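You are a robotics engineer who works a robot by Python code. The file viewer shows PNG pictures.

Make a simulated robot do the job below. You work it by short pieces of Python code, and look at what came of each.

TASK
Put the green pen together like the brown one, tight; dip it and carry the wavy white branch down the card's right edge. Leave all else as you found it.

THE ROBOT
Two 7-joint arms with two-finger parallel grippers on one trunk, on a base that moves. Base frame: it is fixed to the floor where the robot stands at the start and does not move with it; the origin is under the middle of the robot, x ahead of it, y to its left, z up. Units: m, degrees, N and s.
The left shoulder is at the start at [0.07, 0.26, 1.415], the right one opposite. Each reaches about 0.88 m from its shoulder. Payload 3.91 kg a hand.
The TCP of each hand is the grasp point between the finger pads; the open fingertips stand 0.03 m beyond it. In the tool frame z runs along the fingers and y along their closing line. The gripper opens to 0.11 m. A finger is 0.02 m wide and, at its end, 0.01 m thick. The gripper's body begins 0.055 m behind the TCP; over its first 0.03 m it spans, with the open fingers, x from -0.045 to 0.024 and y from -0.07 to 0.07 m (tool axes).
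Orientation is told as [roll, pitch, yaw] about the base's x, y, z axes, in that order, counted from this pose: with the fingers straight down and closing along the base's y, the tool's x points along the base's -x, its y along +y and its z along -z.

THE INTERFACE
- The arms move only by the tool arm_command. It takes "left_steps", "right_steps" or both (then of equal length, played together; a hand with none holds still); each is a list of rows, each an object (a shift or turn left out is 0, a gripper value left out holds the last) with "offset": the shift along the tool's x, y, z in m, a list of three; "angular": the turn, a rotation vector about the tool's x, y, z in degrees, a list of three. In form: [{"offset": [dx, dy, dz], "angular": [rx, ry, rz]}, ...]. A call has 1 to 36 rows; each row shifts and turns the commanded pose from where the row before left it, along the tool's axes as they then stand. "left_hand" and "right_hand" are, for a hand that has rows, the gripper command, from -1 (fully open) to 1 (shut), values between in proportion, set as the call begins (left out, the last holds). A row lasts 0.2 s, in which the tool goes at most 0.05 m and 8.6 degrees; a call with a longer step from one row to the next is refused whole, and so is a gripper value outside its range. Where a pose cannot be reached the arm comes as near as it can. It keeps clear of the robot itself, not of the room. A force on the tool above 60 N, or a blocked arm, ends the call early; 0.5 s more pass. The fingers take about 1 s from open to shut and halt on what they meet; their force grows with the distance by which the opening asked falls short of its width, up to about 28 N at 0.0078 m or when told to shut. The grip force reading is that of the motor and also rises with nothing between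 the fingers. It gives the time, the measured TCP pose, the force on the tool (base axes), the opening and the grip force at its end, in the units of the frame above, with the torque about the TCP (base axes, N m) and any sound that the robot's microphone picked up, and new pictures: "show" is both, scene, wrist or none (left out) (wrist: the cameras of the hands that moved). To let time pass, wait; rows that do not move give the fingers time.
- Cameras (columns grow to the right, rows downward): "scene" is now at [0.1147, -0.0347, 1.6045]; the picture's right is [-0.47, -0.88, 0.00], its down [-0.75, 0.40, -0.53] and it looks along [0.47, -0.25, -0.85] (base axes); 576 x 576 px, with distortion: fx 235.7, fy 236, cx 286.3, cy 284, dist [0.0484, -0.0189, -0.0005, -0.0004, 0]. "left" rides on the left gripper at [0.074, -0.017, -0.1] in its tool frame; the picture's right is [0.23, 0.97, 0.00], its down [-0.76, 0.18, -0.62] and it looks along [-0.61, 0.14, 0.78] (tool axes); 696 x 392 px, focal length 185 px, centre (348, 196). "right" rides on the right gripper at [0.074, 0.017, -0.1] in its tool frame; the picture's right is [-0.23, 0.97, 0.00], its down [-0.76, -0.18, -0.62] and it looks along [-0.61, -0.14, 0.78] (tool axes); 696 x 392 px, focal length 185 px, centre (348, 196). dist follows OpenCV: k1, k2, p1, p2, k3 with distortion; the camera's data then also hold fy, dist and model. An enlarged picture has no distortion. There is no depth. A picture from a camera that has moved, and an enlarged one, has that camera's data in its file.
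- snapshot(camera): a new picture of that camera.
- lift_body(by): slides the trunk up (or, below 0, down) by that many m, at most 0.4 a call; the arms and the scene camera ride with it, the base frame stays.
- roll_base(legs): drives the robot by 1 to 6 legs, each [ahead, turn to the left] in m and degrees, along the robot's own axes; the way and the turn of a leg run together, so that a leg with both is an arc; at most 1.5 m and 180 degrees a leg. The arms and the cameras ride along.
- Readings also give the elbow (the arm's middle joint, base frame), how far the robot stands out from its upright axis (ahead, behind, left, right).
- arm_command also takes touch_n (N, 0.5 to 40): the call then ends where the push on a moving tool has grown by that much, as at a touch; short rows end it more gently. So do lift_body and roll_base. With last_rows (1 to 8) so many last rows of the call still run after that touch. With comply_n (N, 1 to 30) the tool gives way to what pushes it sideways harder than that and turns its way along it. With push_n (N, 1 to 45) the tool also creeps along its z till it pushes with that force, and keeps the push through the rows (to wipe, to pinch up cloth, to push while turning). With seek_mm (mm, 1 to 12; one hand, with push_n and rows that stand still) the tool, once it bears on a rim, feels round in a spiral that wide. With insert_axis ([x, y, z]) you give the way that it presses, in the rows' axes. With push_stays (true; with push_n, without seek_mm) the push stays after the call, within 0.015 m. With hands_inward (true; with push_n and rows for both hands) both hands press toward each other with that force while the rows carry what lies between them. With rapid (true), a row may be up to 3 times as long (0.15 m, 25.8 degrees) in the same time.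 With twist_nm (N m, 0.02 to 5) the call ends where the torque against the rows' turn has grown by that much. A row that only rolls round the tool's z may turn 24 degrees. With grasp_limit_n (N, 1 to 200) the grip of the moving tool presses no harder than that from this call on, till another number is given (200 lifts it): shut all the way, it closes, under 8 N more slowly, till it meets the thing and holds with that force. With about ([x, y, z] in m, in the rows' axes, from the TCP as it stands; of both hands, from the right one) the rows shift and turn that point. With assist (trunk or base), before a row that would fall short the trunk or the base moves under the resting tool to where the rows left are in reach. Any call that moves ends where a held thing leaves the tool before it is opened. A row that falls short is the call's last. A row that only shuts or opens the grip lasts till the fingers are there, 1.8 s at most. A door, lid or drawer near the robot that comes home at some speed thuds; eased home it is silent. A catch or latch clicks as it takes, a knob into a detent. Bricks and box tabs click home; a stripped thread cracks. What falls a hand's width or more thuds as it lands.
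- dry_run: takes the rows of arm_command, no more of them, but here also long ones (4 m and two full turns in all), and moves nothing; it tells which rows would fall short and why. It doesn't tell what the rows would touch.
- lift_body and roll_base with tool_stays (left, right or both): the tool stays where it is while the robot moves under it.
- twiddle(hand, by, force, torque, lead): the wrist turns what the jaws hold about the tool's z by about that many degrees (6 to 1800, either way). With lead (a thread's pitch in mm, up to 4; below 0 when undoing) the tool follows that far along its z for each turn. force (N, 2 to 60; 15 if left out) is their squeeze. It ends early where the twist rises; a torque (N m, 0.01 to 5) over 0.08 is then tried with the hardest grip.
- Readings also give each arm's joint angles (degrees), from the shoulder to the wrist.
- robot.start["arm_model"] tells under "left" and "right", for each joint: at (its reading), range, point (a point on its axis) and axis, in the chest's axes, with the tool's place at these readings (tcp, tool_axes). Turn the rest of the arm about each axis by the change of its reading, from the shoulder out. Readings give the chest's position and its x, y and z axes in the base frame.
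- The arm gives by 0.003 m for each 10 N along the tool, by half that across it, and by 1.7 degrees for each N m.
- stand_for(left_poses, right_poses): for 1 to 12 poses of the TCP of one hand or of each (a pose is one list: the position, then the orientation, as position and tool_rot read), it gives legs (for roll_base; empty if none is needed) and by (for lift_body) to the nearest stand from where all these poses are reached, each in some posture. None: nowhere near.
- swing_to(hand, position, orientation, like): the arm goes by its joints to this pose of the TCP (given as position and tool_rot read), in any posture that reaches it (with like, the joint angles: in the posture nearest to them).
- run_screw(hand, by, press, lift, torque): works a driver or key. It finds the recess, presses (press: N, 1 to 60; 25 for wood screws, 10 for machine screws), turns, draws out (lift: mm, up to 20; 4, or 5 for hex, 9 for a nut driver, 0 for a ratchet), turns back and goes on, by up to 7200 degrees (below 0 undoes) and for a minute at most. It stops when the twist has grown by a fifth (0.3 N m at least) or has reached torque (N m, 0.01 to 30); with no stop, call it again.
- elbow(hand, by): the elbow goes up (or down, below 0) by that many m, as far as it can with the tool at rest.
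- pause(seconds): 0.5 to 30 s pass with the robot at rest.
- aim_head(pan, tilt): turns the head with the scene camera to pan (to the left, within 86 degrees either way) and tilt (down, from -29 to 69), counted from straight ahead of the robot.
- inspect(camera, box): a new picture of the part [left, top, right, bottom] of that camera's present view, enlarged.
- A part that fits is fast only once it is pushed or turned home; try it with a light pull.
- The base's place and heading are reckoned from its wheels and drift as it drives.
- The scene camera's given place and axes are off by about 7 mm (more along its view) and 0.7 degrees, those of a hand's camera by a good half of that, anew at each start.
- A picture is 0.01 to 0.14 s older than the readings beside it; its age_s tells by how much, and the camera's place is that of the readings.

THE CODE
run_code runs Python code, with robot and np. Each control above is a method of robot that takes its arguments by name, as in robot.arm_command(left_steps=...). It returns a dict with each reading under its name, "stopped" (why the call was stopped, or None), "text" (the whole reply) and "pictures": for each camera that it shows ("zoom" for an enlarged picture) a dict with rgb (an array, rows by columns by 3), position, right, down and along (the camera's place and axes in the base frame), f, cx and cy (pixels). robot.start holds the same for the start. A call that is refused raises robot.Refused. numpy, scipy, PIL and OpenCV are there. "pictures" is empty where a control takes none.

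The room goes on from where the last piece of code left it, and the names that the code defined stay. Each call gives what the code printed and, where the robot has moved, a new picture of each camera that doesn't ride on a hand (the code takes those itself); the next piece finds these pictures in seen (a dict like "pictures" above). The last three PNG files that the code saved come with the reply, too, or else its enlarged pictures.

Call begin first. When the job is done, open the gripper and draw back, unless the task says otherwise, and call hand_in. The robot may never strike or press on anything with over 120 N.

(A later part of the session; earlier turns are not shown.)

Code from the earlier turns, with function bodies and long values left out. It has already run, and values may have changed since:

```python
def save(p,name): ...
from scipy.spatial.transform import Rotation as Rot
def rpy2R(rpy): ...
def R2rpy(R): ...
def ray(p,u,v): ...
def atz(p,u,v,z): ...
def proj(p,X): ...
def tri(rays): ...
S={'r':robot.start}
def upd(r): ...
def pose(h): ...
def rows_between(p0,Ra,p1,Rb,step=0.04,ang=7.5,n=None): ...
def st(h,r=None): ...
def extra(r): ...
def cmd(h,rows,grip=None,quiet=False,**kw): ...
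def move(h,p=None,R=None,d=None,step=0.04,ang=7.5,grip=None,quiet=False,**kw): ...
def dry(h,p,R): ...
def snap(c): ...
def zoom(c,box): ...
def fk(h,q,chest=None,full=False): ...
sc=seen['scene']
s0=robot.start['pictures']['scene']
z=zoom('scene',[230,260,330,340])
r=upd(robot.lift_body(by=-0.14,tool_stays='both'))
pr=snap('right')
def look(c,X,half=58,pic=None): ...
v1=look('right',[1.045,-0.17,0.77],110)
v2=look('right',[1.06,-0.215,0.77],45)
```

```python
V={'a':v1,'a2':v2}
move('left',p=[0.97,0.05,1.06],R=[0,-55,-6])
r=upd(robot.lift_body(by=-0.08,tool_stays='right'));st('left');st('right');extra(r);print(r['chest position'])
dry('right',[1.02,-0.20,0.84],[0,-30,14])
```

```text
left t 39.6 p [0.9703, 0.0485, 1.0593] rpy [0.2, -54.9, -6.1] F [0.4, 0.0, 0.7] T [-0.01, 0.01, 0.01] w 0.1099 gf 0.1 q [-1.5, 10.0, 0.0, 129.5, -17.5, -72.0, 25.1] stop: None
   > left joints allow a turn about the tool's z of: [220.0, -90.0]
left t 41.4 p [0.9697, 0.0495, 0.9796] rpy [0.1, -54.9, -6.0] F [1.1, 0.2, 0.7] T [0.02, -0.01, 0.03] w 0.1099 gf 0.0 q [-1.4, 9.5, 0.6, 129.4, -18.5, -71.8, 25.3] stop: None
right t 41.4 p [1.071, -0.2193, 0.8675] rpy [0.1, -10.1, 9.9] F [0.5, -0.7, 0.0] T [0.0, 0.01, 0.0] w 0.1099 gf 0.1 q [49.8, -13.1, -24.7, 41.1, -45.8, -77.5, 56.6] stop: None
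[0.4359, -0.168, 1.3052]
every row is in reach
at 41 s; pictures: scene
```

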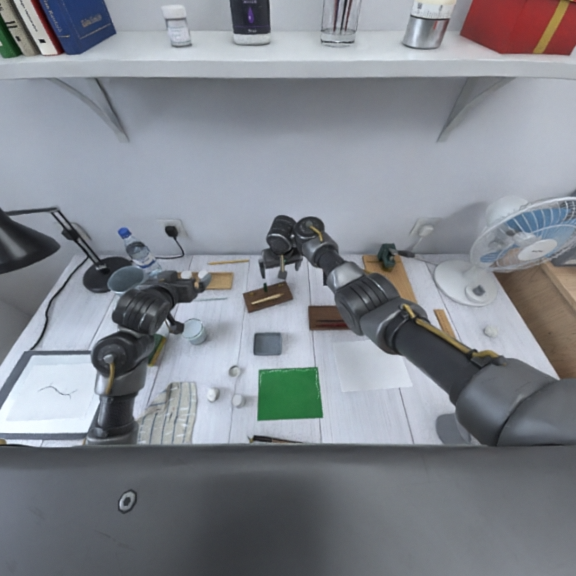

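```python
move('right',p=[1.03,-0.185,0.845],R=[0,-30,14])
pr=snap('right');save(pr,'z0.png')
V['b']=look('right',[1.045,-0.17,0.77],110);save(V['b'],'z1.png')
V['b2']=look('right',[1.07,-0.215,0.77],40);save(V['b2'],'z2.png')
```

```text
right t 42.4 p [1.0296, -0.1862, 0.8467] rpy [-0.1, -29.9, 14.0] F [-0.5, -1.0, 0.2] T [-0.02, -0.01, 0.01] w 0.1099 gf 0.0 q [37.4, -1.8, -49.6, 71.0, -32.5, -67.4, 63.5] stop: None
   > right joints allow a turn about the tool's z of: [80.0, -330.0]
at 42 s; pictures: scene, z0.png, z1.png, z2.png
```

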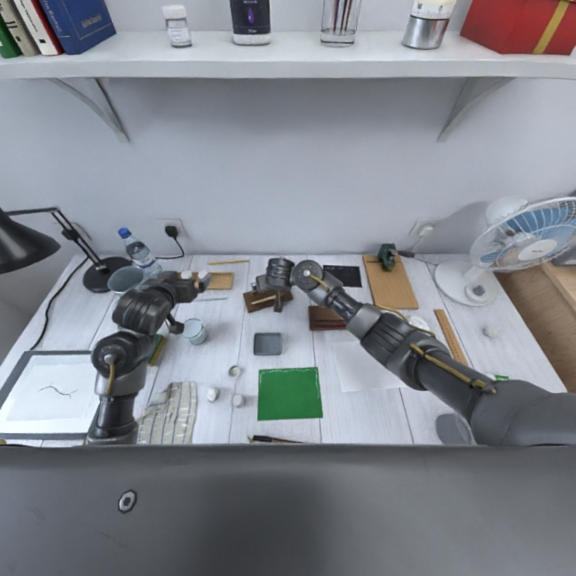

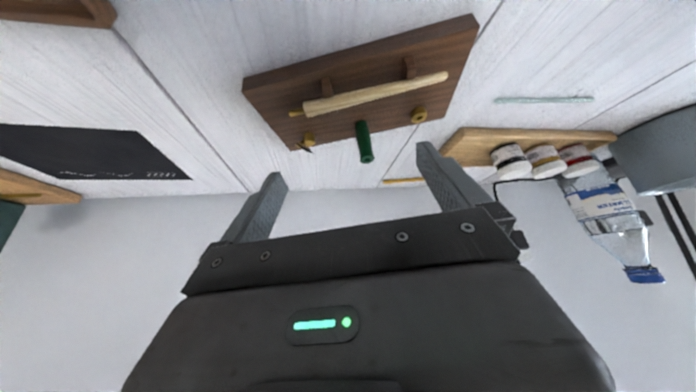

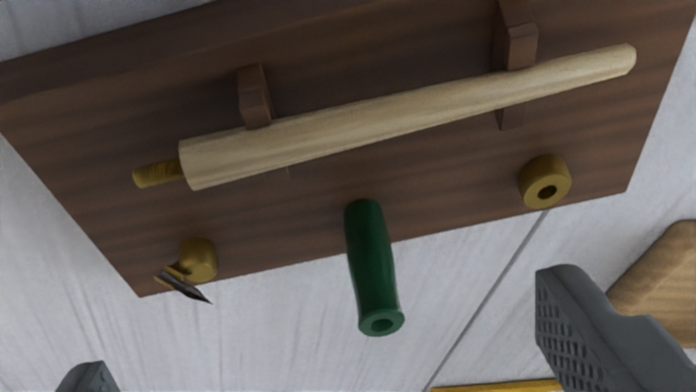

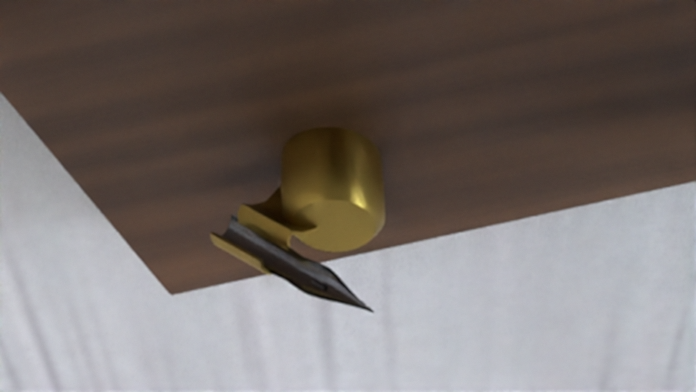

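```python
move('right',p=[1.06,-0.19,0.87],R=[0,-15,-35])
V['c']=look('right',[1.045,-0.17,0.77],120);save(V['c'],'z0.png')
move('right',p=[1.06,-0.15,0.87],R=[0,-10,75])
V['d']=look('right',[1.045,-0.17,0.77],120);save(V['d'],'z1.png')
V['d2']=look('right',[1.07,-0.215,0.77],40);save(V['d2'],'z2.png')
```

```text
right t 44.8 p [1.0606, -0.1901, 0.8715] rpy [-0.3, -14.9, -35.0] F [0.4, 0.3, -0.5] T [-0.01, -0.01, 0.0] w 0.1099 gf 0.0 q [47.0, -17.6, -35.7, 44.4, -19.2, -85.9, 85.7] stop: None
   > right joints allow a turn about the tool's z of: [0.0, -210.0]
right t 48.4 p [1.0595, -0.148, 0.8694] rpy [-0.4, -10.2, 75.3] F [1.0, 0.7, 0.0] T [-0.02, 0.0, -0.02] w 0.1099 gf 0.0 q [62.8, -22.0, -23.5, 10.1, -42.2, -60.8, -11.2] stop: None
   > right joints allow a turn about the tool's z of: [60.0, -160.0]
at 48 s; pictures: scene, z0.png, z1.png, z2.png
```

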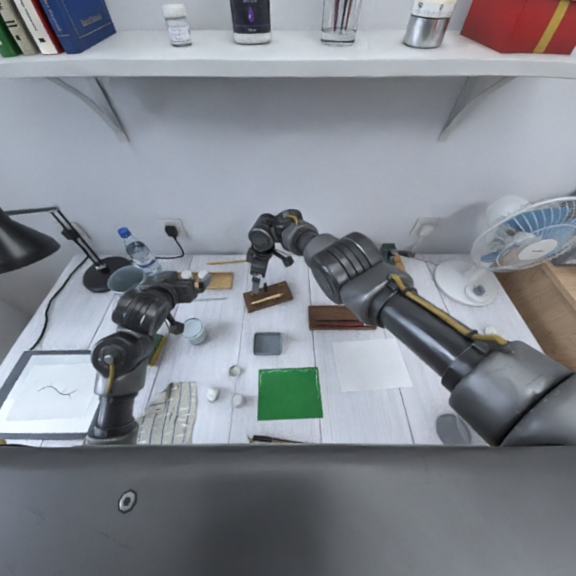

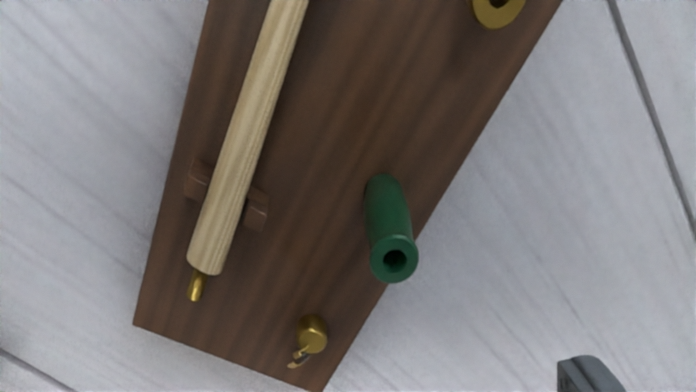

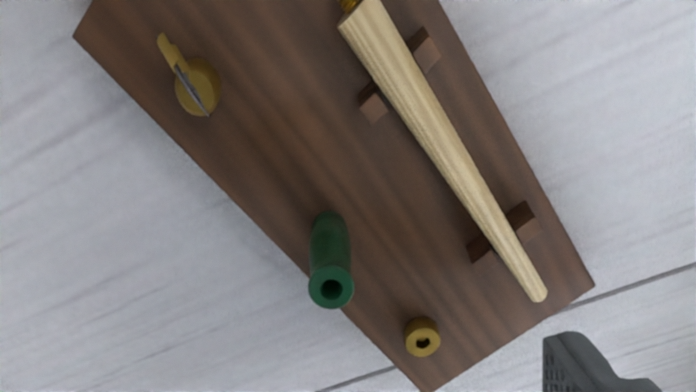

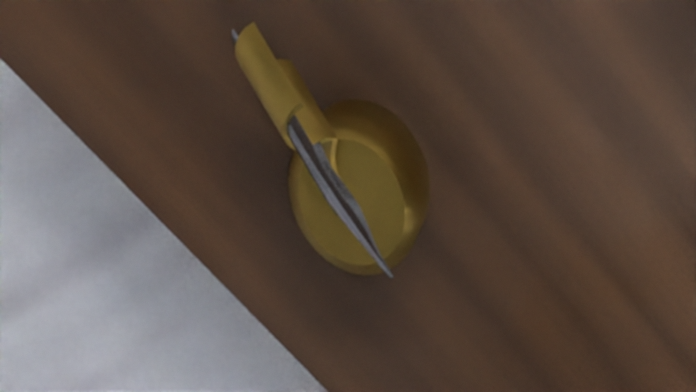

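```python
from scipy.optimize import least_squares
CAL={'right':np.zeros(6),'left':np.zeros(6)}
def corr(p,x):
    M=np.array([p['right'],p['down'],p['along']],float).T
    U,_,Vt=np.linalg.svd(M);M=U@Vt
    q=dict(p);q['position']=np.array(p['position'])+M@x[:3]
    M2=M@Rot.from_rotvec(x[3:6]).as_matrix()
    q['right'],q['down'],q['along']=M2.T
    return q
obsR=[('a','FR',19,95),('a','BR',126,346),('a','BL',634,198),('a','grip',389,288),('a','ring',553,178),('a','stud',147,140),('a','sh',197,123),
('a2','tip',369,304),('a2','plug',335,278),
('b','BR',140,296),('b','BL',626,191),('b','grip',382,323),('b','ring',547,191),('b','stud',135,178),('b','sh',186,166),('b','tend',634,58),
('b2','BR',172,294),('b2','tip',373,311),('b2','plug',341,225),
('c','FR',134,323),('c','grip',395,260),('c','stud',194,297),('c','plug',313,340),
('d','BR',73,37),('d','grip',331,289),('d','ring',423,342),('d','tend',540,297),('d2','tip',392,276),('d2','plug',350,207)]
def bundle(obs,V,x0=None,fixed={},verbose=True):
    names=sorted({o[1] for o in obs if o[1] not in fixed})
    P0=np.array([tri([ray(V[o[0]],o[2],o[3]) for o in obs if o[1]==n])[0] for n in names])
    def res(x):
        P=dict(zip(names,x[6:].reshape(-1,3)));P.update(fixed);out=[]
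        for v,n,u,w in obs:
            o,d=ray(corr(V[v],x[:6]),u,w);out+=list(np.cross(P[n]-o,d)/0.0004)
        return np.r_[out,x[:3]/0.004,x[3:6]/0.007]
    s=least_squares(res,np.r_[np.zeros(6),P0.ravel()],x_scale=0.001)
    C=np.linalg.inv(s.jac.T@s.jac)
    P=dict(zip(names,s.x[6:].reshape(-1,3)))
    if verbose:
        print('cal',s.x[:3]*1000,np.degrees(s.x[3:6]),'sd',np.sqrt(np.diag(C))[:3]*1000,np.degrees(np.sqrt(np.diag(C))[3:6]))
        for n in names: print(n,P[n])
        e=np.linalg.norm(s.fun[:-6].reshape(-1,3),axis=1)*0.4
        print([(o[0],o[1],round(x,2)) for o,x in zip(obs,e)])
    return s.x[:6],P
CAL['right'],PT=bundle(obsR,V)
```

```text
cal [ 0.7601  3.9741 -7.6082] [-0.3032  0.5514 -0.3254] sd [0.9277 1.3931 1.157 ] [0.2736 0.277  0.2351]
BL [ 1.0517 -0.0745  0.7691]
BR [ 1.0918 -0.2399  0.7703]
FR [ 1.0161 -0.2596  0.767 ]
grip [ 1.0548 -0.1618  0.8112]
plug [ 1.0687 -0.215   0.7785]
ring [ 1.0411 -0.1084  0.778 ]
sh [ 1.0208 -0.2123  0.7842]
stud [ 1.0247 -0.2255  0.7828]
tend [ 0.9955 -0.1093  0.784 ]
tip [ 1.064  -0.2114  0.795 ]
[('a', 'FR', np.float64(0.0)), ('a', 'BR', np.float64(0.05)), ('a', 'BL', np.float64(0.26)), ('a', 'grip', np.float64(0.58)), ('a', 'ring', np.float64(0.36)), ('a', 'stud', np.float64(0.37)), ('a', 'sh', np.float64(0.27)), ('a2', 'tip', np.float64(0.24)), ('a2', 'plug', np.float64(0.37)), ('b', 'BR', np.float64(0.35)), ('b', 'BL', np.float64(0.26)), ('b', 'grip', np.float64(0.29)), ('b', 'ring', np.float64(0.13)), ('b', 'stud', np.float64(0.61)), ('b', 'sh', np.float64(0.27)), ('b', 'tend', np.float64(0.3)), ('b2', 'BR', np.float64(0.36)), ('b2', 'tip', np.float64(0.08)), ('b2', 'plug', np.float64(0.54)), ('c', 'FR', np.float64(0.0)), ('c', 'grip', np.float64(0.34)), ('c', 'stud', np.float64(0.45)), ('c', 'plug',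 np.float64(0.71)), ('d', 'BR', np.float64(0.17)), ('d', 'grip', np.float64(0.26)), ('d', 'ring', np.float64(0.24)), ('d', 'tend', np.float64(0.3)), ('d2', 'tip', np.float64(0.2)), ('d2', 'plug', np.float64(0.3))]
at 48 s; pictures: none, as the robot has not moved
```

```python
move('right',p=[0.95,-0.26,0.86],R=[0,-10,14])
def toolpic(p,h):
    # camera in tool frame
    t,R=pose(h);q=dict(p)
    q['position']=R.T@(np.array(p['position'])-t)
    for k in('right','down','along'): q[k]=R.T@np.array(p[k])
    return q
def hold(h,grip=None,n=1,**kw): return cmd(h,[{'offset':[0,0,0]}]*n,grip,**kw)
F={}
F['ro']=toolpic(zoom('right',[240,110,470,240]),'right');save(F['ro'],'z0.png')
hold('right',0.4,3);F['rh']=toolpic(zoom('right',[290,125,406,190]),'right');save(F['rh'],'z1.png');F['rh']['w']=S['r']['right_width']
hold('right',1,3);F['rc']=toolpic(zoom('right',[290,125,406,190]),'right');save(F['rc'],'z2.png')
print({k:v for k,v in F['rc'].items() if k!='rgb'})
```

```text
right t 50.0 p [0.9849, -0.2239, 0.8619] rpy [0.4, -10.1, 34.3] F [0.0, -0.4, -0.5] T [-0.01, 0.02, 0.0] w 0.1099 gf 0.1 q [37.5, -15.0, -8.4, 59.8, -84.8, -92.0, 59.6] stop: None
   > right hand out of reach, approached as far as the arm can: row 7 (row 7: the arm would meet the robot's body; short by 0.017 m and 7.0 degrees)
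   > right joints allow a turn about the tool's z of: [0.0, -230.0]
right t 51.6 p [0.9852, -0.2238, 0.8614] rpy [0.3, -10.0, 34.3] F [0.0, -0.8, 0.4] T [-0.01, 0.0, 0.0] w 0.033 gf 0.1 q [37.5, -15.0, -8.5, 59.6, -84.6, -92.1, 59.5] stop: None
   > left_mean force: [0.06, -0.05, 0.16]
   > right_mean force: [0.04, -0.11, 0.17]
   > right joints allow a turn about the tool's z of: [0.0, -230.0]
right t 52.8 p [0.9854, -0.2237, 0.8622] rpy [0.3, -9.9, 34.3] F [-0.5, -0.1, -1.2] T [-0.02, 0.0, -0.04] w 0.0001 gf 22.1 q [37.5, -15.2, -8.1, 59.6, -84.8, -92.4, 59.4] stop: None
   > left_mean force: [0.17, -0.18, -0.04]
   > right_mean force: [-0.11, 0.23, 0.24]
   > right joints allow a turn about the tool's z of: [0.0, -230.0]
{'position': array([ 0.0727,  0.0157, -0.1008]), 'right': array([-0.2259,  0.9742, -0.0005]), 'down': array([-0.7615, -0.177 , -0.6236]), 'along': array([-0.6076, -0.1404,  0.7817]), 'f': 1111.4, 'cx': 348.0, 'cy': 427.0, 'age_s': 0.051}
at 53 s; pictures: scene, z0.png, z1.png, z2.png
```

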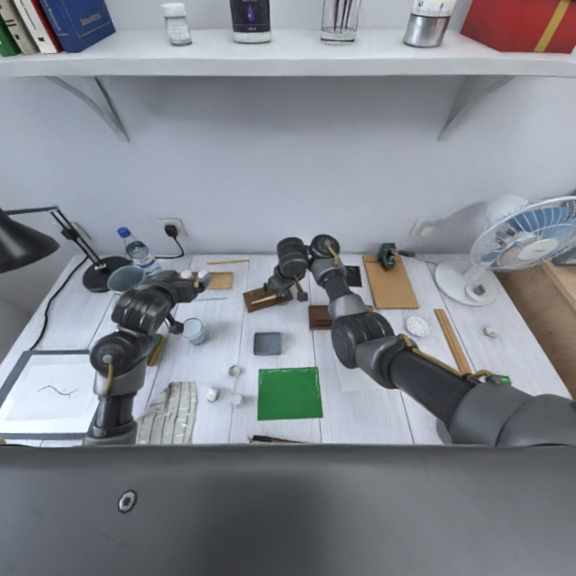

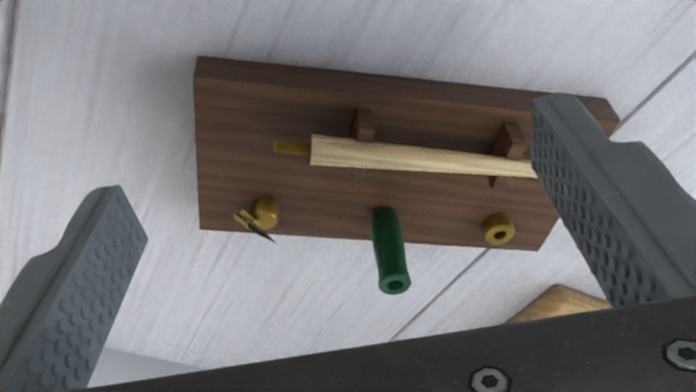

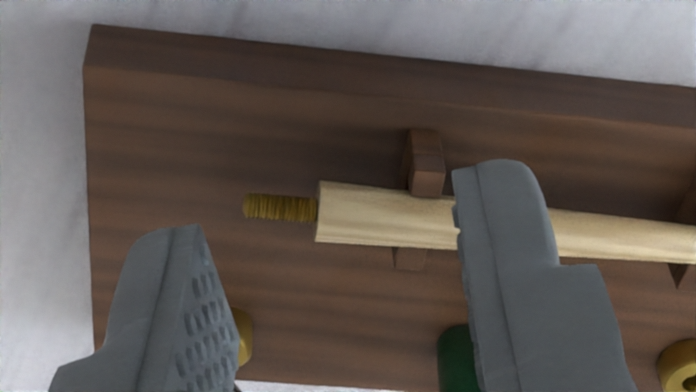

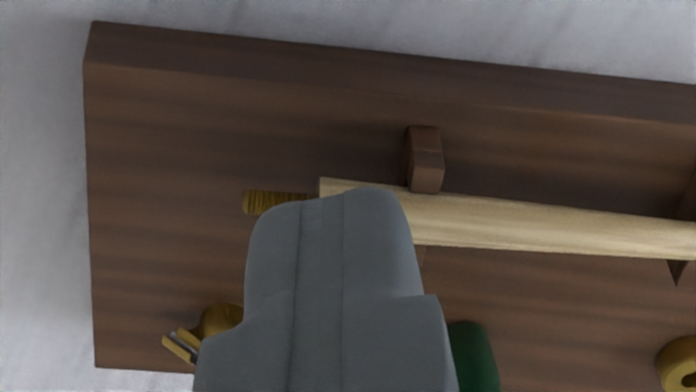

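```python
for k in F: print(k,F[k]['position'],F[k]['along'],F[k]['right'])
for k in ('ro','rh','rc'):
    for kk in ('position','right','down','along'): F[k][kk]=np.mean([F[j][kk] for j in ('ro','rh','rc')],axis=0) if False else F[k][kk]
fo=[('ro',-.055,119,185),('ro',.055,532,99),('rh',-.0165,199,224),('rh',.0165,452,170),('rc',0,322,198)]
def shifted(k,y,u,v,x=np.zeros(6)):
    o,d=ray(corr(F[k],x),u,v);return o-np.array([0,y,0]),d
print('nominal',tri([shifted(*f) for f in fo]))
print('cal',tri([shifted(*f,x=CAL['right']) for f in fo]))
fo2=[('ro',-.055,148,238),('ro',.055,531,164)]
print('nominal',tri([shifted(*f) for f in fo2]))
print('cal',tri([shifted(*f,x=CAL['right']) for f in fo2]))
```

```text
ro [ 0.0728  0.0164 -0.1011] [-0.6068 -0.1409  0.7822] [-0.2256  0.9742  0.0005]
rh [ 0.0741  0.0166 -0.1017] [-0.6066 -0.1397  0.7825] [-0.2249  0.9744 -0.0003]
rc [ 0.0727  0.0157 -0.1008] [-0.6076 -0.1404  0.7817] [-0.2259  0.9742 -0.0005]
nominal (array([ 0.0089, -0.0019,  0.0306]), [np.float64(0.00033967803649975206), np.float64(0.0005688030072173742), np.float64(0.0006313035873391248), np.float64(0.0010743639150238746), np.float64(0.0008337328115348245)])
cal (array([0.0093, 0.0003, 0.0219]), [np.float64(0.0007596544109675892), np.float64(0.00011600834560482845), np.float64(0.0005208927246499421), np.float64(0.0011261629047381449), np.float64(0.000886277397260297)])
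nominal (array([-0.0105, -0.002 ,  0.0314]), [np.float64(0.00010934169012732585), np.float64(0.00010934169012731204)])
cal (array([-0.0102,  0.0005,  0.0227]), [np.float64(0.00029661478579454727), np.float64(0.0002966147857945409)])
at 53 s; pictures: none, as the robot has not moved
```

```python
L=[]
for i in range(8):
    r=hold('right',-1 if i==0 else None,1,quiet=True,show='wrist')
    p=r['pictures']['right'];t,R=pose('right')
    f,Rf=fk('right',r['right_joint angles'])
    L.append(np.r_[t,p['position'],f,R.T@(p['position']-t)])
    print(t,p['position'],f,r['right_tool_rot'],p['along'],r['chest position'])
L=np.array(L);print(L.std(0)*1000);print(L.mean(0))
```

```text
[ 0.9867 -0.2237  0.8631] [ 0.9044 -0.2604  0.9487] [ 0.986  -0.2232  0.863 ] [0.3, -9.9, 34.3] [ 0.6817  0.3007 -0.6669] [0.4368, -0.1691, 1.3044]
[ 0.9867 -0.2237  0.8631] [ 0.9044 -0.2605  0.9487] [ 0.986  -0.2232  0.863 ] [0.3, -9.9, 34.3] [ 0.6818  0.3007 -0.6668] [0.4368, -0.1691, 1.3044]
[ 0.9867 -0.2237  0.8631] [ 0.9043 -0.2604  0.9487] [ 0.9859 -0.2232  0.863 ] [0.3, -9.9, 34.3] [ 0.6818  0.3007 -0.6668] [0.4368, -0.1691, 1.3044]
[ 0.9867 -0.2237  0.863 ] [ 0.9043 -0.2604  0.9487] [ 0.9859 -0.2232  0.863 ] [0.3, -9.9, 34.3] [ 0.6817  0.3008 -0.6669] [0.4368, -0.1691, 1.3044]
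[ 0.9866 -0.2237  0.863 ] [ 0.9043 -0.2604  0.9487] [ 0.9859 -0.2232  0.863 ] [0.3, -9.9, 34.3] [ 0.6817  0.3008 -0.6668] [0.4368, -0.1691, 1.3044]
[ 0.9867 -0.2236  0.8631] [ 0.9043 -0.2604  0.9487] [ 0.9859 -0.2232  0.863 ] [0.3, -9.9, 34.3] [ 0.6817  0.3008 -0.6668] [0.4368, -0.1691, 1.3044]
[ 0.9867 -0.2237  0.8631] [ 0.9043 -0.2604  0.9487] [ 0.9859 -0.2232  0.863 ] [0.3, -9.9, 34.3] [ 0.6817  0.3009 -0.6668] [0.4368, -0.1691, 1.3044]
[ 0.9867 -0.2237  0.8631] [ 0.9043 -0.2604  0.9487] [ 0.9859 -0.2232  0.863 ] [0.3, -9.9, 34.3] [ 0.6817  0.3008 -0.6668] [0.4368, -0.1691, 1.3044]
[0.0331 0.0331 0.0433 0.0433 0.0331 0.     0.0518 0.003  0.0077 0.0459
 0.0482 0.0408]
[ 0.9867 -0.2237  0.8631  0.9043 -0.2604  0.9487  0.9859 -0.2232  0.863
  0.0727  0.0166 -0.0995]
at 56 s; pictures: scene
```

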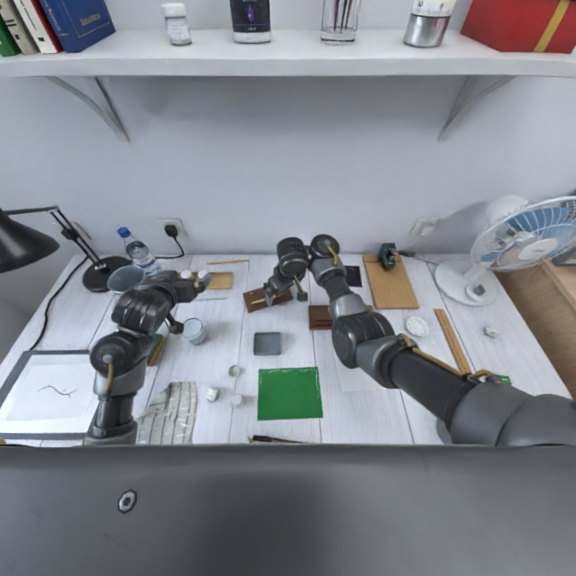

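```python
MS={'left':[],'right':[]}
def camM(p):
    M=np.array([p['right'],p['down'],p['along']],float).T
    U,_,Vt=np.linalg.svd(M);return U@Vt
def pose_read(h):
    r=S['r'];return np.array(r[h+'_position'],float),rpy2R(r[h+'_tool_rot'])
LL=[]
for i in range(16):
    s=0.004*(1 if i%2==0 else -1)
    r=upd(robot.arm_command(left_steps=[{'offset':[0,0,-s]}],right_steps=[{'offset':[0,0,-s]}],show='wrist'))
    for h in MS:
        p=r['pictures'][h];t,R=pose_read(h)
        MS[h].append((R.T@(p['position']-t),R.T@camM(p)))
    LL.append(np.r_[r['right_position'],r['pictures']['right']['position'],r['left_position'],r['pictures']['left']['position']])
LL=np.array(LL);print(LL[0::2].std(0)*1000,LL[1::2].std(0)*1000)
MOUNT={}
for h in MS:
    a=np.array([m[0] for m in MS[h]]);Rm=Rot.from_matrix([m[1] for m in MS[h]])
    MOUNT[h]=(a.mean(0),Rm.mean().as_matrix());print(h,a.mean(0),a.std(0),MOUNT[h][1].T,np.degrees((Rm.mean().inv()*Rm).as_rotvec().std(0)))
```

```text
[0.6    0.31   0.8124 0.5533 0.8303 1.0925 0.4717 0.4948 0.9571 0.5978
 0.4456 0.7762] [0.5349 1.0845 0.9523 0.8131 0.7052 0.9887 0.712  0.447  0.4961 0.9286
 0.4576 0.7854]
left [ 0.0745 -0.0162 -0.1   ] [0.0012 0.0007 0.001 ] [[ 0.227   0.9739 -0.0003]
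 [-0.7618  0.1774 -0.6231]
 [-0.6067  0.1417  0.7822]] [0.098  0.1028 0.0618]
right [ 0.0728  0.0166 -0.101 ] [0.0005 0.0009 0.0009] [[-0.2262  0.9741 -0.0008]
 [-0.7618 -0.1774 -0.6231]
 [-0.6071 -0.1404  0.7821]] [0.051  0.0497 0.0923]
at 67 s; pictures: scene
```

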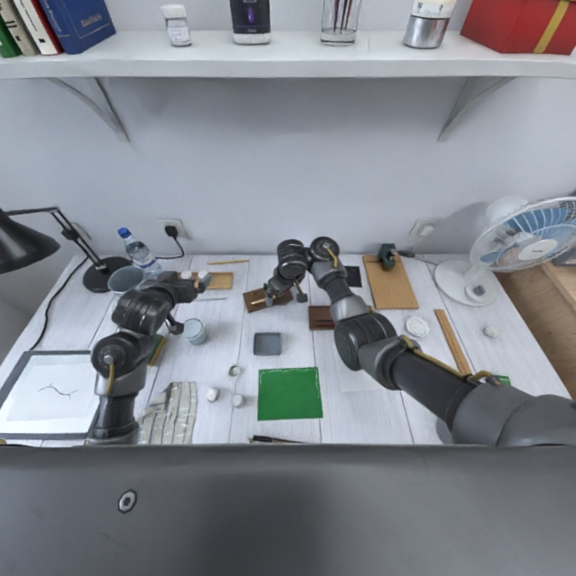

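```python
MOUNT={'left':(np.array([0.0738,-0.0165,-0.1003]),MOUNT['left'][1]),'right':(np.array([0.0735,0.0165,-0.1005]),MOUNT['right'][1])}
def intool(p,h):
    q=dict(p);q['position']=MOUNT[h][0].copy();q['right'],q['down'],q['along']=MOUNT[h][1].T
    return q
def bundle2(h,obs,V,fobs,F,verbose=True,prior={}):
    names=sorted({o[1] for o in obs});views=sorted({o[0][0] for o in obs})
    P0=np.array([tri([ray(V[o[0]],o[2],o[3]) for o in obs if o[1]==n])[0] for n in names])
    nP=len(names)
    def res(x):
        P=dict(zip(names,x[6:6+3*nP].reshape(-1,3)));D=dict(zip(views,x[6+3*nP:].reshape(-1,3)));out=[]
        for v,n,u,w in obs:
            o,d=ray(corr(V[v],x[:6]),u,w);out+=list(np.cross(P[n]-o-D[v[0]],d)/0.0003)
        for k,X,u,w in fobs:
            o,d=ray(corr(intool(F[k],h),x[:6]),u,w);out+=list(np.cross(np.array(X)-o,d)/0.0005)
        return np.r_[out,x[6+3*nP:]/0.0007,x[:3]/0.003,x[3:6]/0.006]
    s=least_squares(res,np.r_[np.zeros(6),P0.ravel(),np.zeros(3*len(views))],x_scale=0.001)
    C=np.linalg.inv(s.jac.T@s.jac)
    P=dict(zip(names,s.x[6:6+3*nP].reshape(-1,3)))
    if verbose:
        print('cal',s.x[:3]*1000,np.degrees(s.x[3:6]),'sd',np.sqrt(np.diag(C))[:3]*1000,np.degrees(np.sqrt(np.diag(C))[3:6]))
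        for n in names: print(n,P[n])
        e=np.linalg.norm(s.fun[:3*len(obs)].reshape(-1,3),axis=1)*0.3
        print([(o[0],o[1],float(round(x,2))) for o,x in zip(obs,e)])
        print('fing',np.linalg.norm(s.fun[3*len(obs):3*len(obs)+3*len(fobs)].reshape(-1,3),axis=1)*0.5)
        print('view offs',s.x[6+3*nP:].reshape(-1,3)*1000)
    return s.x[:6],P
fobsR=[('ro',[.0095,-.055,.03],119,185),('ro',[.0095,.055,.03],532,99),('rh',[.0095,-.0165,.03],199,224),('rh',[.0095,.0165,.03],452,170),('rc',[.0095,0,.03],322,198),('ro',[-.0095,-.055,.03],148,238),('ro',[-.0095,.055,.03],531,164)]
# the finger picture also shows the stand
t,R=np.array([0.9853,-0.2237,0.8621]),rpy2R([0.3,-10,34.3])
def inbase(p,h,t,R):
    q=intool(p,h);q['position']=t+R@q['position']
    for k in('right','down','along'): q[k]=R@q[k]
    return q
V['e']=inbase(F['ro'],'right',t,R)
obsR2=obsR+[('e','FR',194,76),('e','BR',200,228),('e','BL',538,250),('e','grip',395,285),('e','ring',499,234),('e','stud',274,147),('e','sh',311,150),('e','tip',276,242),('e','plug',265,220)]
CAL['right'],PT=bundle2('right',obsR2,V,fobsR,F)
```

```text
cal [ 1.4864 -0.5471 -2.2402] [-0.3701  0.0544 -0.1269] sd [0.6378 0.5264 0.6206] [0.183  0.215  0.1693]
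BL [ 1.0524 -0.0768  0.7651]
BR [ 1.0914 -0.2396  0.7653]
FR [ 1.0157 -0.258   0.7645]
grip [ 1.0549 -0.1625  0.8069]
plug [ 1.0682 -0.215   0.7743]
ring [ 1.0421 -0.1097  0.7734]
sh [ 1.0208 -0.2114  0.7805]
stud [ 1.0244 -0.2245  0.7797]
tend [ 0.9974 -0.1105  0.7797]
tip [ 1.064  -0.2111  0.7899]
[('a', 'FR', 0.11), ('a', 'BR', 0.09), ('a', 'BL', 0.11), ('a', 'grip', 0.35), ('a', 'ring', 0.13), ('a', 'stud', 0.35), ('a', 'sh', 0.13), ('a2', 'tip', 0.18), ('a2', 'plug', 0.18), ('b', 'BR', 0.28), ('b', 'BL', 0.23), ('b', 'grip', 0.22), ('b', 'ring', 0.11), ('b', 'stud', 0.32), ('b', 'sh', 0.41), ('b', 'tend', 0.22), ('b2', 'BR', 0.43), ('b2', 'tip', 0.06), ('b2', 'plug', 0.44), ('c', 'FR', 0.13), ('c', 'grip', 0.03), ('c', 'stud', 0.2), ('c', 'plug', 0.24), ('d', 'BR', 0.05), ('d', 'grip', 0.13), ('d', 'ring', 0.24), ('d', 'tend', 0.22), ('d2', 'tip', 0.08), ('d2', 'plug', 0.1), ('e', 'FR', 0.12), ('e', 'BR', 0.21), ('e', 'BL', 0.33), ('e', 'grip', 0.38), ('e', 'ring', 0.25), ('e', 'stud', 0.45), ('e', 'sh', 0.3), ('e', 'tip', 0.12), ('e', 'plug', 0.31)]
fing [0.1318 0.2168 0.4924 0.5663 0.1725 0.2754 0.2578]
view offs [[-0.3726  0.8049  0.0853]
 [-0.3143 -0.0335 -0.9193]
 [-0.2153 -0.3415  0.3247]
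 [ 0.1621 -0.4284 -0.2344]
 [ 0.7401 -0.0015  0.7438]]
at 67 s; pictures: none, as the robot has not moved
```

```python
def C(p,h='right'): return corr(p,CAL[h])
def dist_on(p,a,b,X):
    # size between two pixels at the range of X
    o,d1=ray(p,*a);o,d2=ray(p,*b);al=np.array(p['along']);z=(np.array(X)-o)@al
    return np.linalg.norm(d1*z/(d1@al)-d2*z/(d2@al))*1000
pb=C(V['b']);pa=C(V['a']);pd=C(V['d'])
print('ring od',dist_on(pa,(527,184),(579,171),PT['ring']),'id',dist_on(pa,(542,180),(564,176),PT['ring']))
print('grip top od',dist_on(pa,(363,291),(415,285),PT['grip']),'id',dist_on(pa,(378,289),(402,287),PT['grip']))
print('grip foot',dist_on(pb,(344,212),(381,208),PT['grip']-[0,0,.042]),'belly',dist_on(pb,(346,250),(391,245),PT['grip']-[0,0,.027]),'neck',dist_on(pb,(358,303),(398,297),PT['grip']-[0,0,.008]))
print('plug',dist_on(C(V['b2']),(281,185),(384,180),PT['plug']-[0,0,.004]))
print('stud',dist_on(pa,(166,124),(170,145),PT['stud']),'sh',dist_on(pa,(191,98),(202,149),PT['sh']),'tend',dist_on(pb,(622,44),(626,73),PT['tend']))
print('len',np.linalg.norm(PT['sh']-PT['tend']),np.linalg.norm(PT['sh']-PT['stud']),np.degrees(np.arctan2(*(PT['stud']-PT['tend'])[1::-1])))
move('right',p=[1.03,-0.135,0.855],R=[0,-25,20])
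V['f']=look('right',PT['ring'],30);save(V['f'],'z0.png')
V['f2']=look('right',PT['grip']-[0,0,.02],45);save(V['f2'],'z1.png')
```

```text
ring od 15.357050958031508 id 6.40656172128887
grip top od 13.93550024009448 id 6.411524091620853
grip foot 11.662214389753283 belly 13.76291966143651 neck 11.813465616788708
plug 12.133420813490984
stud 5.539725985355475 sh 13.218621414128902 tend 6.455899464397149
len 0.10366764493017804 0.01362405502124401 -76.66473659882068
right t 68.7 p [1.0279, -0.1362, 0.8557] rpy [-0.2, -25.3, 20.0] F [-0.9, 0.3, -0.2] T [0.01, -0.01, 0.0] w 0.1101 gf 0.0 q [40.5, -10.1, -45.5, 61.2, -37.6, -68.5, 59.2] stop: None
   > right joints allow a turn about the tool's z of: [40.0, -330.0]
at 69 s; pictures: scene, z0.png, z1.png
```

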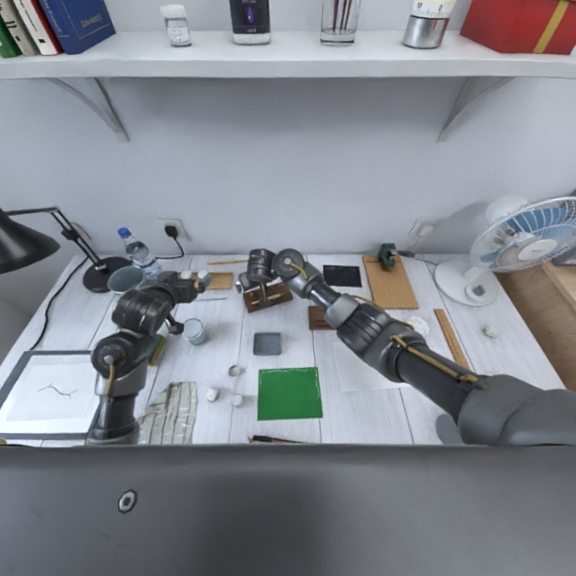

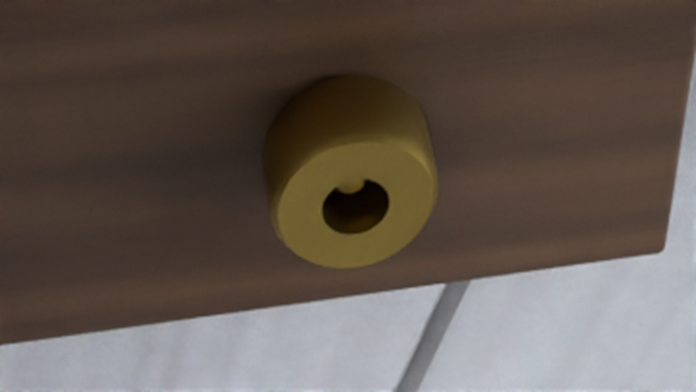

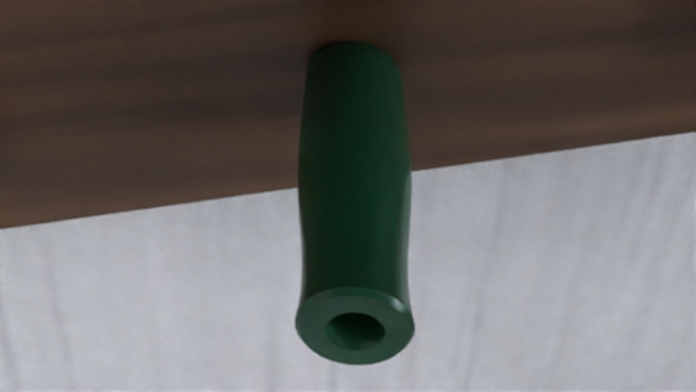

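```python
dry('right',[0.98,-0.42,0.90],[0,-30,10])
move('right',p=[0.98,-0.42,0.90],R=[0,-30,10])
tdir=PT['stud']-PT['tend'];tdir/=np.linalg.norm(tdir)
print(tdir)
pa=C(V['a']);pb=C(V['b']);pd=C(V['d'])
for nm,(p,u,v) in dict(c1=(pa,263,45),c1b=(pa,279,140),c2=(pa,521,50),c1d=(pd,427,55),c1e=(pd,374,110),c2d=(pd,528,228)).items():
    X=atz(p,u,v,0.779);print(nm,X,(PT['sh']-X)@tdir)
G=PT['sh']-0.036*tdir
dry('left',[1.0,-0.13,0.88],[0,-10,14])
dry('left',[G[0],G[1],0.87],[0,0,103])
dry('left',[G[0],G[1],0.80],[0,0,103])
```

```text
every row is in reach
right t 71.9 p [0.9814, -0.4186, 0.9009] rpy [0.1, -30.0, 9.8] F [0.2, -0.7, 0.3] T [-0.02, -0.01, -0.02] w 0.1101 gf 0.0 q [52.5, 34.5, -65.7, 100.3, -65.4, -47.1, 115.2] stop: None
   > right joints allow a turn about the tool's z of: [70.0, -320.0]
[ 0.2306 -0.973  -0.0002]
c1 [ 1.007  -0.1958  0.779 ] 0.018406550385400032
c1b [ 1.0267 -0.1908  0.779 ] 0.018695979294522894
c2 [ 1.0115 -0.1333  0.779 ] 0.07820901051221732
c1d [ 1.0083 -0.1934  0.779 ] 0.020463893207907875
c1e [ 1.0257 -0.189   0.779 ] 0.020694736875637217
c2d [ 0.9952 -0.1362  0.779 ] 0.07913741056577843
every row is in reach
every row is in reach
left hand would fall short: row 13 (row 13: the arm would meet the robot's body; short by 0.004 m and 2.0 degrees; another posture of the arm reaches the last pose; with assist the robot looks for a place from which the rows are in reach)
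at 72 s; pictures: scene
```

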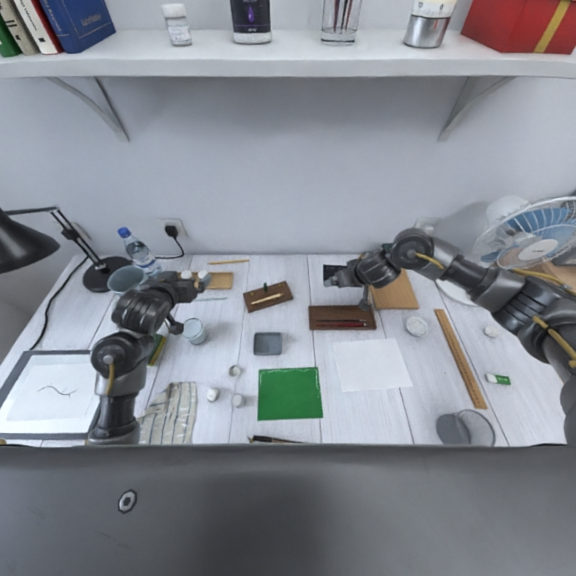

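```python
move('left',p=[1.02,-0.14,0.87],R=[0,-15,14])
VL={}
VL['a']=zoom('left',[228,20,468,155]);save(VL['a'],'z0.png')
F['lo']=zoom('left',[240,110,470,240]);save(F['lo'],'z1.png')
hold('left',0.4,3);F['lh']=zoom('left',[290,125,406,190]);save(F['lh'],'z2.png')
```

```text
left t 74.2 p [1.0209, -0.1408, 0.8703] rpy [-0.1, -15.0, 14.1] F [-0.3, 0.6, -0.3] T [0.02, 0.0, 0.0] w 0.1099 gf 0.0 q [31.7, -1.9, -42.9, 79.5, 43.0, -99.8, 18.3] stop: None
   > left joints allow a turn about the tool's z of: [280.0, -180.0]
left t 75.8 p [1.0224, -0.1425, 0.8703] rpy [0.0, -15.1, 14.1] F [-0.1, 1.0, 0.5] T [0.0, -0.03, 0.01] w 0.0332 gf 0.1 q [31.8, -2.0, -42.9, 79.4, 42.9, -99.8, 18.3] stop: None
   > left_mean force: [0.19, 0.1, 0.16]
   > right_mean force: [-0.09, 0.16, -0.19]
   > left joints allow a turn about the tool's z of: [280.0, -180.0]
at 76 s; pictures: scene, z0.png, z1.png, z2.png
```

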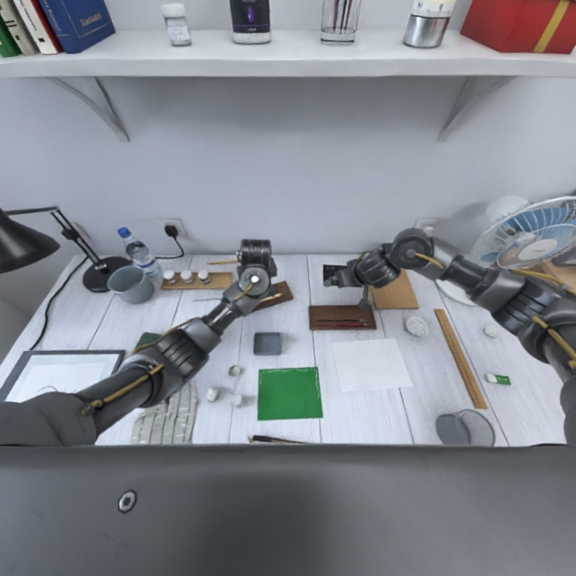

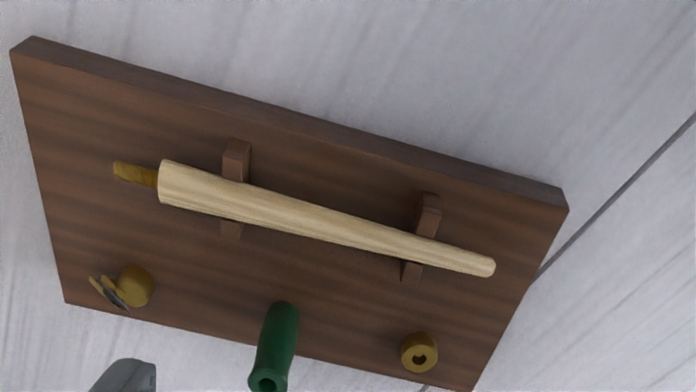

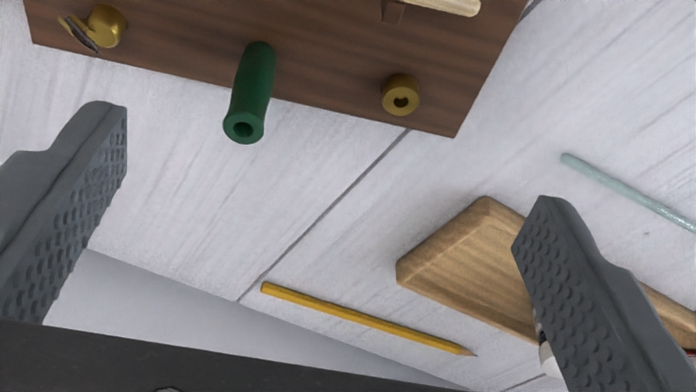

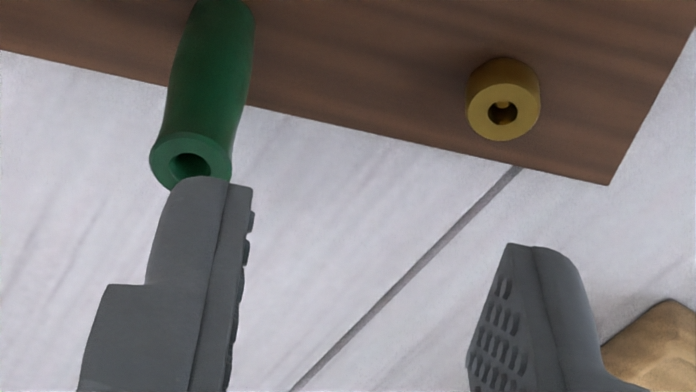

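```python
VL['a2']=F['lo']
dry('left',[G[0],G[1],0.865],[0,0,103.3])
move('left',p=[G[0],G[1],0.865],R=[0,0,103.3],grip=-1)
VL['b']=zoom('left',[228,20,468,155]);save(VL['b'],'z0.png')
dry('left',[G[0],G[1],0.798],[0,0,103.3])
```

```text
every row is in reach
left t 78.9 p [1.0117, -0.175, 0.8637] rpy [-0.1, -0.1, 103.4] F [1.3, -0.2, -0.4] T [0.01, 0.01, -0.03] w 0.1096 gf 0.1 q [39.7, -12.4, -38.7, 57.4, 68.8, -106.8, 79.2] stop: None
   > left joints allow a turn about the tool's z of: [110.0, -100.0]
every row is in reach
at 79 s; pictures: scene, z0.png
```

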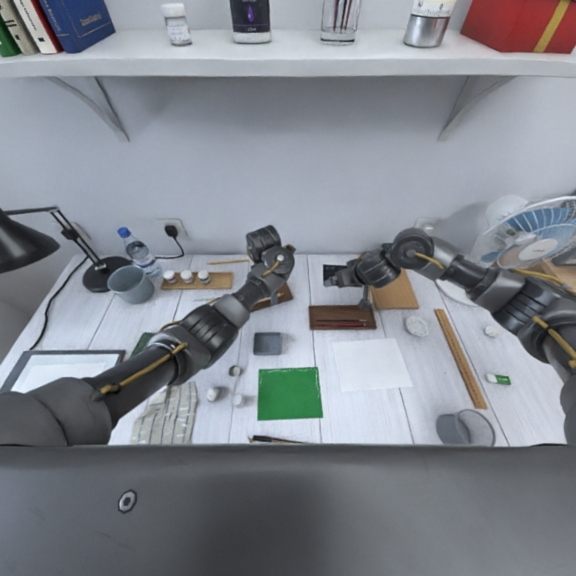

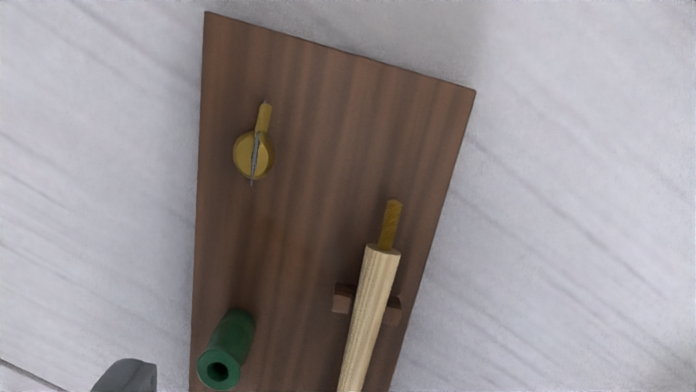

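```python
obsL=[('a','FR',10,52),('a','BR',65,303),('a','grip',267,384),('a','ring',420,359),('a','stud',113,168),('a','sh',162,181),('a','tend',494,268),('a','tip',130,311),
('a2','BR',32,43),('a2','BL',454,137),('a2','grip',243,129),('a2','ring',401,102),('a2','tip',102,55),
('b','BR',205,11),('b','FR',476,90),('b','grip',217,371),('b','stud',395,201),('b','sh',383,251),('b','tip',251,186),('b','plug',251,157)]
fobsL=[('lo',[.0095,-.055,.03],127,107),('lo',[.0095,.055,.03],540,195),('lo',[-.0095,-.055,.03],127,172),('lo',[-.0095,.055,.03],511,248),('lh',[.0095,-.0165,.03],253,188),('lh',[.0095,.0165,.03],507,242)]
def fitcam(h,obs,V,fobs,F,P):
    views=sorted({o[0][0] for o in obs})
    def res(x):
        D=dict(zip(views,x[6:].reshape(-1,3)));out=[]
        for v,n,u,w in obs:
            o,d=ray(corr(V[v],x[:6]),u,w);out+=list(np.cross(P[n]-o-D[v[0]],d)/0.0005)
        for k,X,u,w in fobs:
            o,d=ray(corr(intool(F[k],h),x[:6]),u,w);out+=list(np.cross(np.array(X)-o,d)/0.0005)
        return np.r_[out,x[6:]/0.0012,x[:3]/0.003,x[3:6]/0.006]
    s=least_squares(res,np.zeros(6+3*len(views)),x_scale=0.001)
    print('cal',s.x[:3]*1000,np.degrees(s.x[3:6]),'offs',s.x[6:].reshape(-1,3)*1000)
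    print(np.linalg.norm(s.fun[:3*(len(obs)+len(fobs))].reshape(-1,3),axis=1)*0.5)
    return s.x[:6]
CAL['left']=fitcam('left',obsL,VL,fobsL,F,PT)
def CT(p,h): return corr(intool(p,h),CAL[h])
def onz(p,u,v,z): return atz(p,u,v,z)
t,R=pose('left');q=CT(VL['b'],'left')
zt=t[2]-0.780
for u,v in [(395,201),(383,251),(349,391)]: print(onz(q,u,v,zt))
```

```text
cal [-2.0406 -1.3751 -1.2995] [ 0.129  -0.4156  0.0585] offs [[ 1.6397 -1.2162 -0.1507]
 [-0.1111 -1.8945  0.5563]]
[0.4902 0.4094 0.2376 0.4765 0.457  0.3264 0.4883 1.2071 0.3127 0.5555
 0.2106 0.3648 0.3308 0.1303 0.2497 0.1332 0.2524 0.7514 0.2257 0.4026
 0.1237 0.372  0.4726 0.0445 0.5823 0.4786]
[0.0514 0.0001 0.0837]
[0.0372 0.0002 0.0837]
[-0.012   0.0004  0.0837]
at 79 s; pictures: none, as the robot has not moved
```

```python
def gw(w): return 1-2*w/0.11
hold('left',gw(0.026),1,quiet=True)
move('left',d=[0.0003,-0.0015,-0.045],step=0.02)
move('left',d=[0,0,-0.019],step=0.005,touch_n=3)
z=zoom('left',[258,70,438,200]);save(z,'z0.png')
zz=look('right',[G[0],G[1],0.785],50);save(zz,'z1.png')
```

```text
left t 82.0 p [1.0117, -0.1766, 0.8194] rpy [0.0, 0.0, 103.4] F [-0.2, 0.4, -0.3] T [-0.01, 0.0, 0.03] w 0.0258 gf 0.1 q [32.1, -12.9, -24.9, 61.4, 27.7, -96.4, 109.7] stop: None
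   > left joints allow a turn about the tool's z of: [360.0, 0.0]
left t 83.6 p [1.0126, -0.1761, 0.8003] rpy [-0.1, -0.1, 103.4] F [-1.3, 0.6, 0.9] T [-0.01, -0.02, -0.01] w 0.0258 gf 0.1 q [31.2, -12.7, -21.3, 59.6, 13.4, -93.1, 120.9] stop: None
   > left joints allow a turn about the tool's z of: [360.0, 0.0]
at 84 s; pictures: scene, z0.png, z1.png
```

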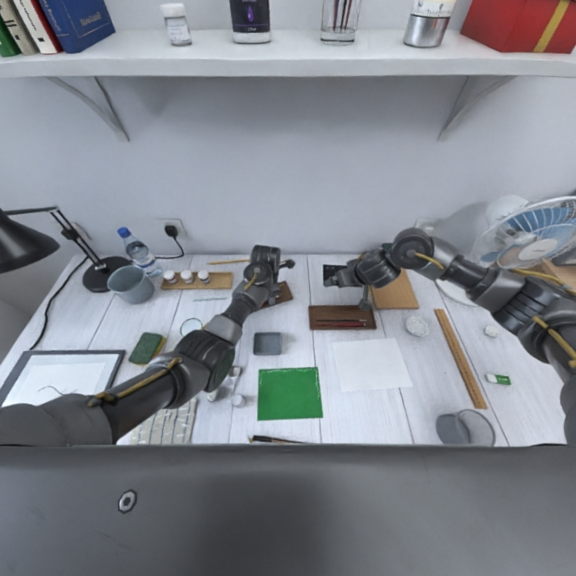

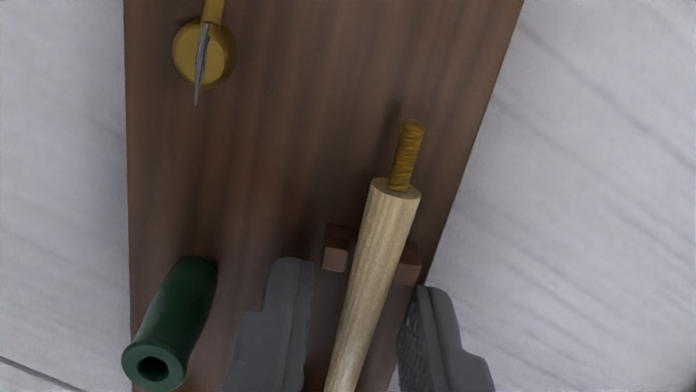

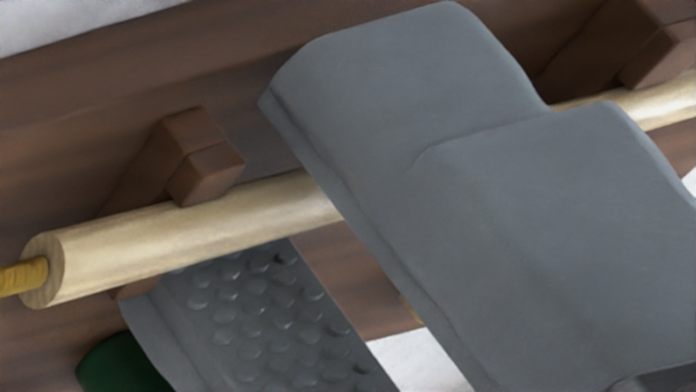

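```python
move('left',d=[0,0,-0.002],step=0.002,touch_n=3,quiet=True)
hold('left',1,1,grasp_limit_n=7)
hold('left',1,3,grasp_limit_n=200)
move('left',d=[0,0,0.02],step=0.005)
move('left',d=[0,0,0.04],step=0.02)
z=zoom('left',[258,50,438,200]);save(z,'z0.png')
zz=look('right',pose('left')[0]-[0,0,0.02],90);save(zz,'z1.png')
```

```text
left t 86.0 p [1.0121, -0.1757, 0.7989] rpy [-0.1, 0.0, 103.4] F [0.3, -0.2, 2.2] T [-0.02, 0.03, 0.0] w 0.0096 gf 4.9 q [31.4, -12.8, -21.1, 58.9, 13.4, -92.7, 120.7] stop: None
   > left_mean force: [0.07, 0.07, 0.32]
   > right_mean force: [0.22, -0.06, -0.21]
   > left joints allow a turn about the tool's z of: [360.0, 0.0]
left t 86.7 p [1.0118, -0.1754, 0.7989] rpy [0.0, 0.0, 103.4] F [-0.3, 0.2, 0.4] T [-0.03, -0.03, 0.05] w 0.0085 gf 27.3 q [31.3, -12.8, -21.2, 59.0, 13.4, -92.7, 120.7] stop: None
   > left_mean force: [0.06, 0.37, 1.07]
   > right_mean force: [-0.18, 0.02, -0.33]
   > left joints allow a turn about the tool's z of: [360.0, 0.0]
left t 88.0 p [1.0123, -0.1768, 0.8181] rpy [-0.1, 0.0, 103.4] F [0.1, 0.2, -0.4] T [0.02, 0.04, -0.02] w 0.0085 gf 27.7 q [31.4, -12.3, -22.1, 62.9, 14.1, -96.5, 120.6] stop: None
   > left joints allow a turn about the tool's z of: [360.0, -30.0]
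left t 89.0 p [1.0121, -0.1762, 0.8586] rpy [-0.1, 0.0, 103.4] F [-0.8, -0.4, 0.6] T [-0.03, 0.0, 0.0] w 0.0085 gf 27.5 q [32.3, -11.5, -23.8, 69.2, 15.3, -103.7, 120.8] stop: None
   > left joints allow a turn about the tool's z of: [60.0, -100.0]
at 89 s; pictures: scene, z0.png, z1.png
```

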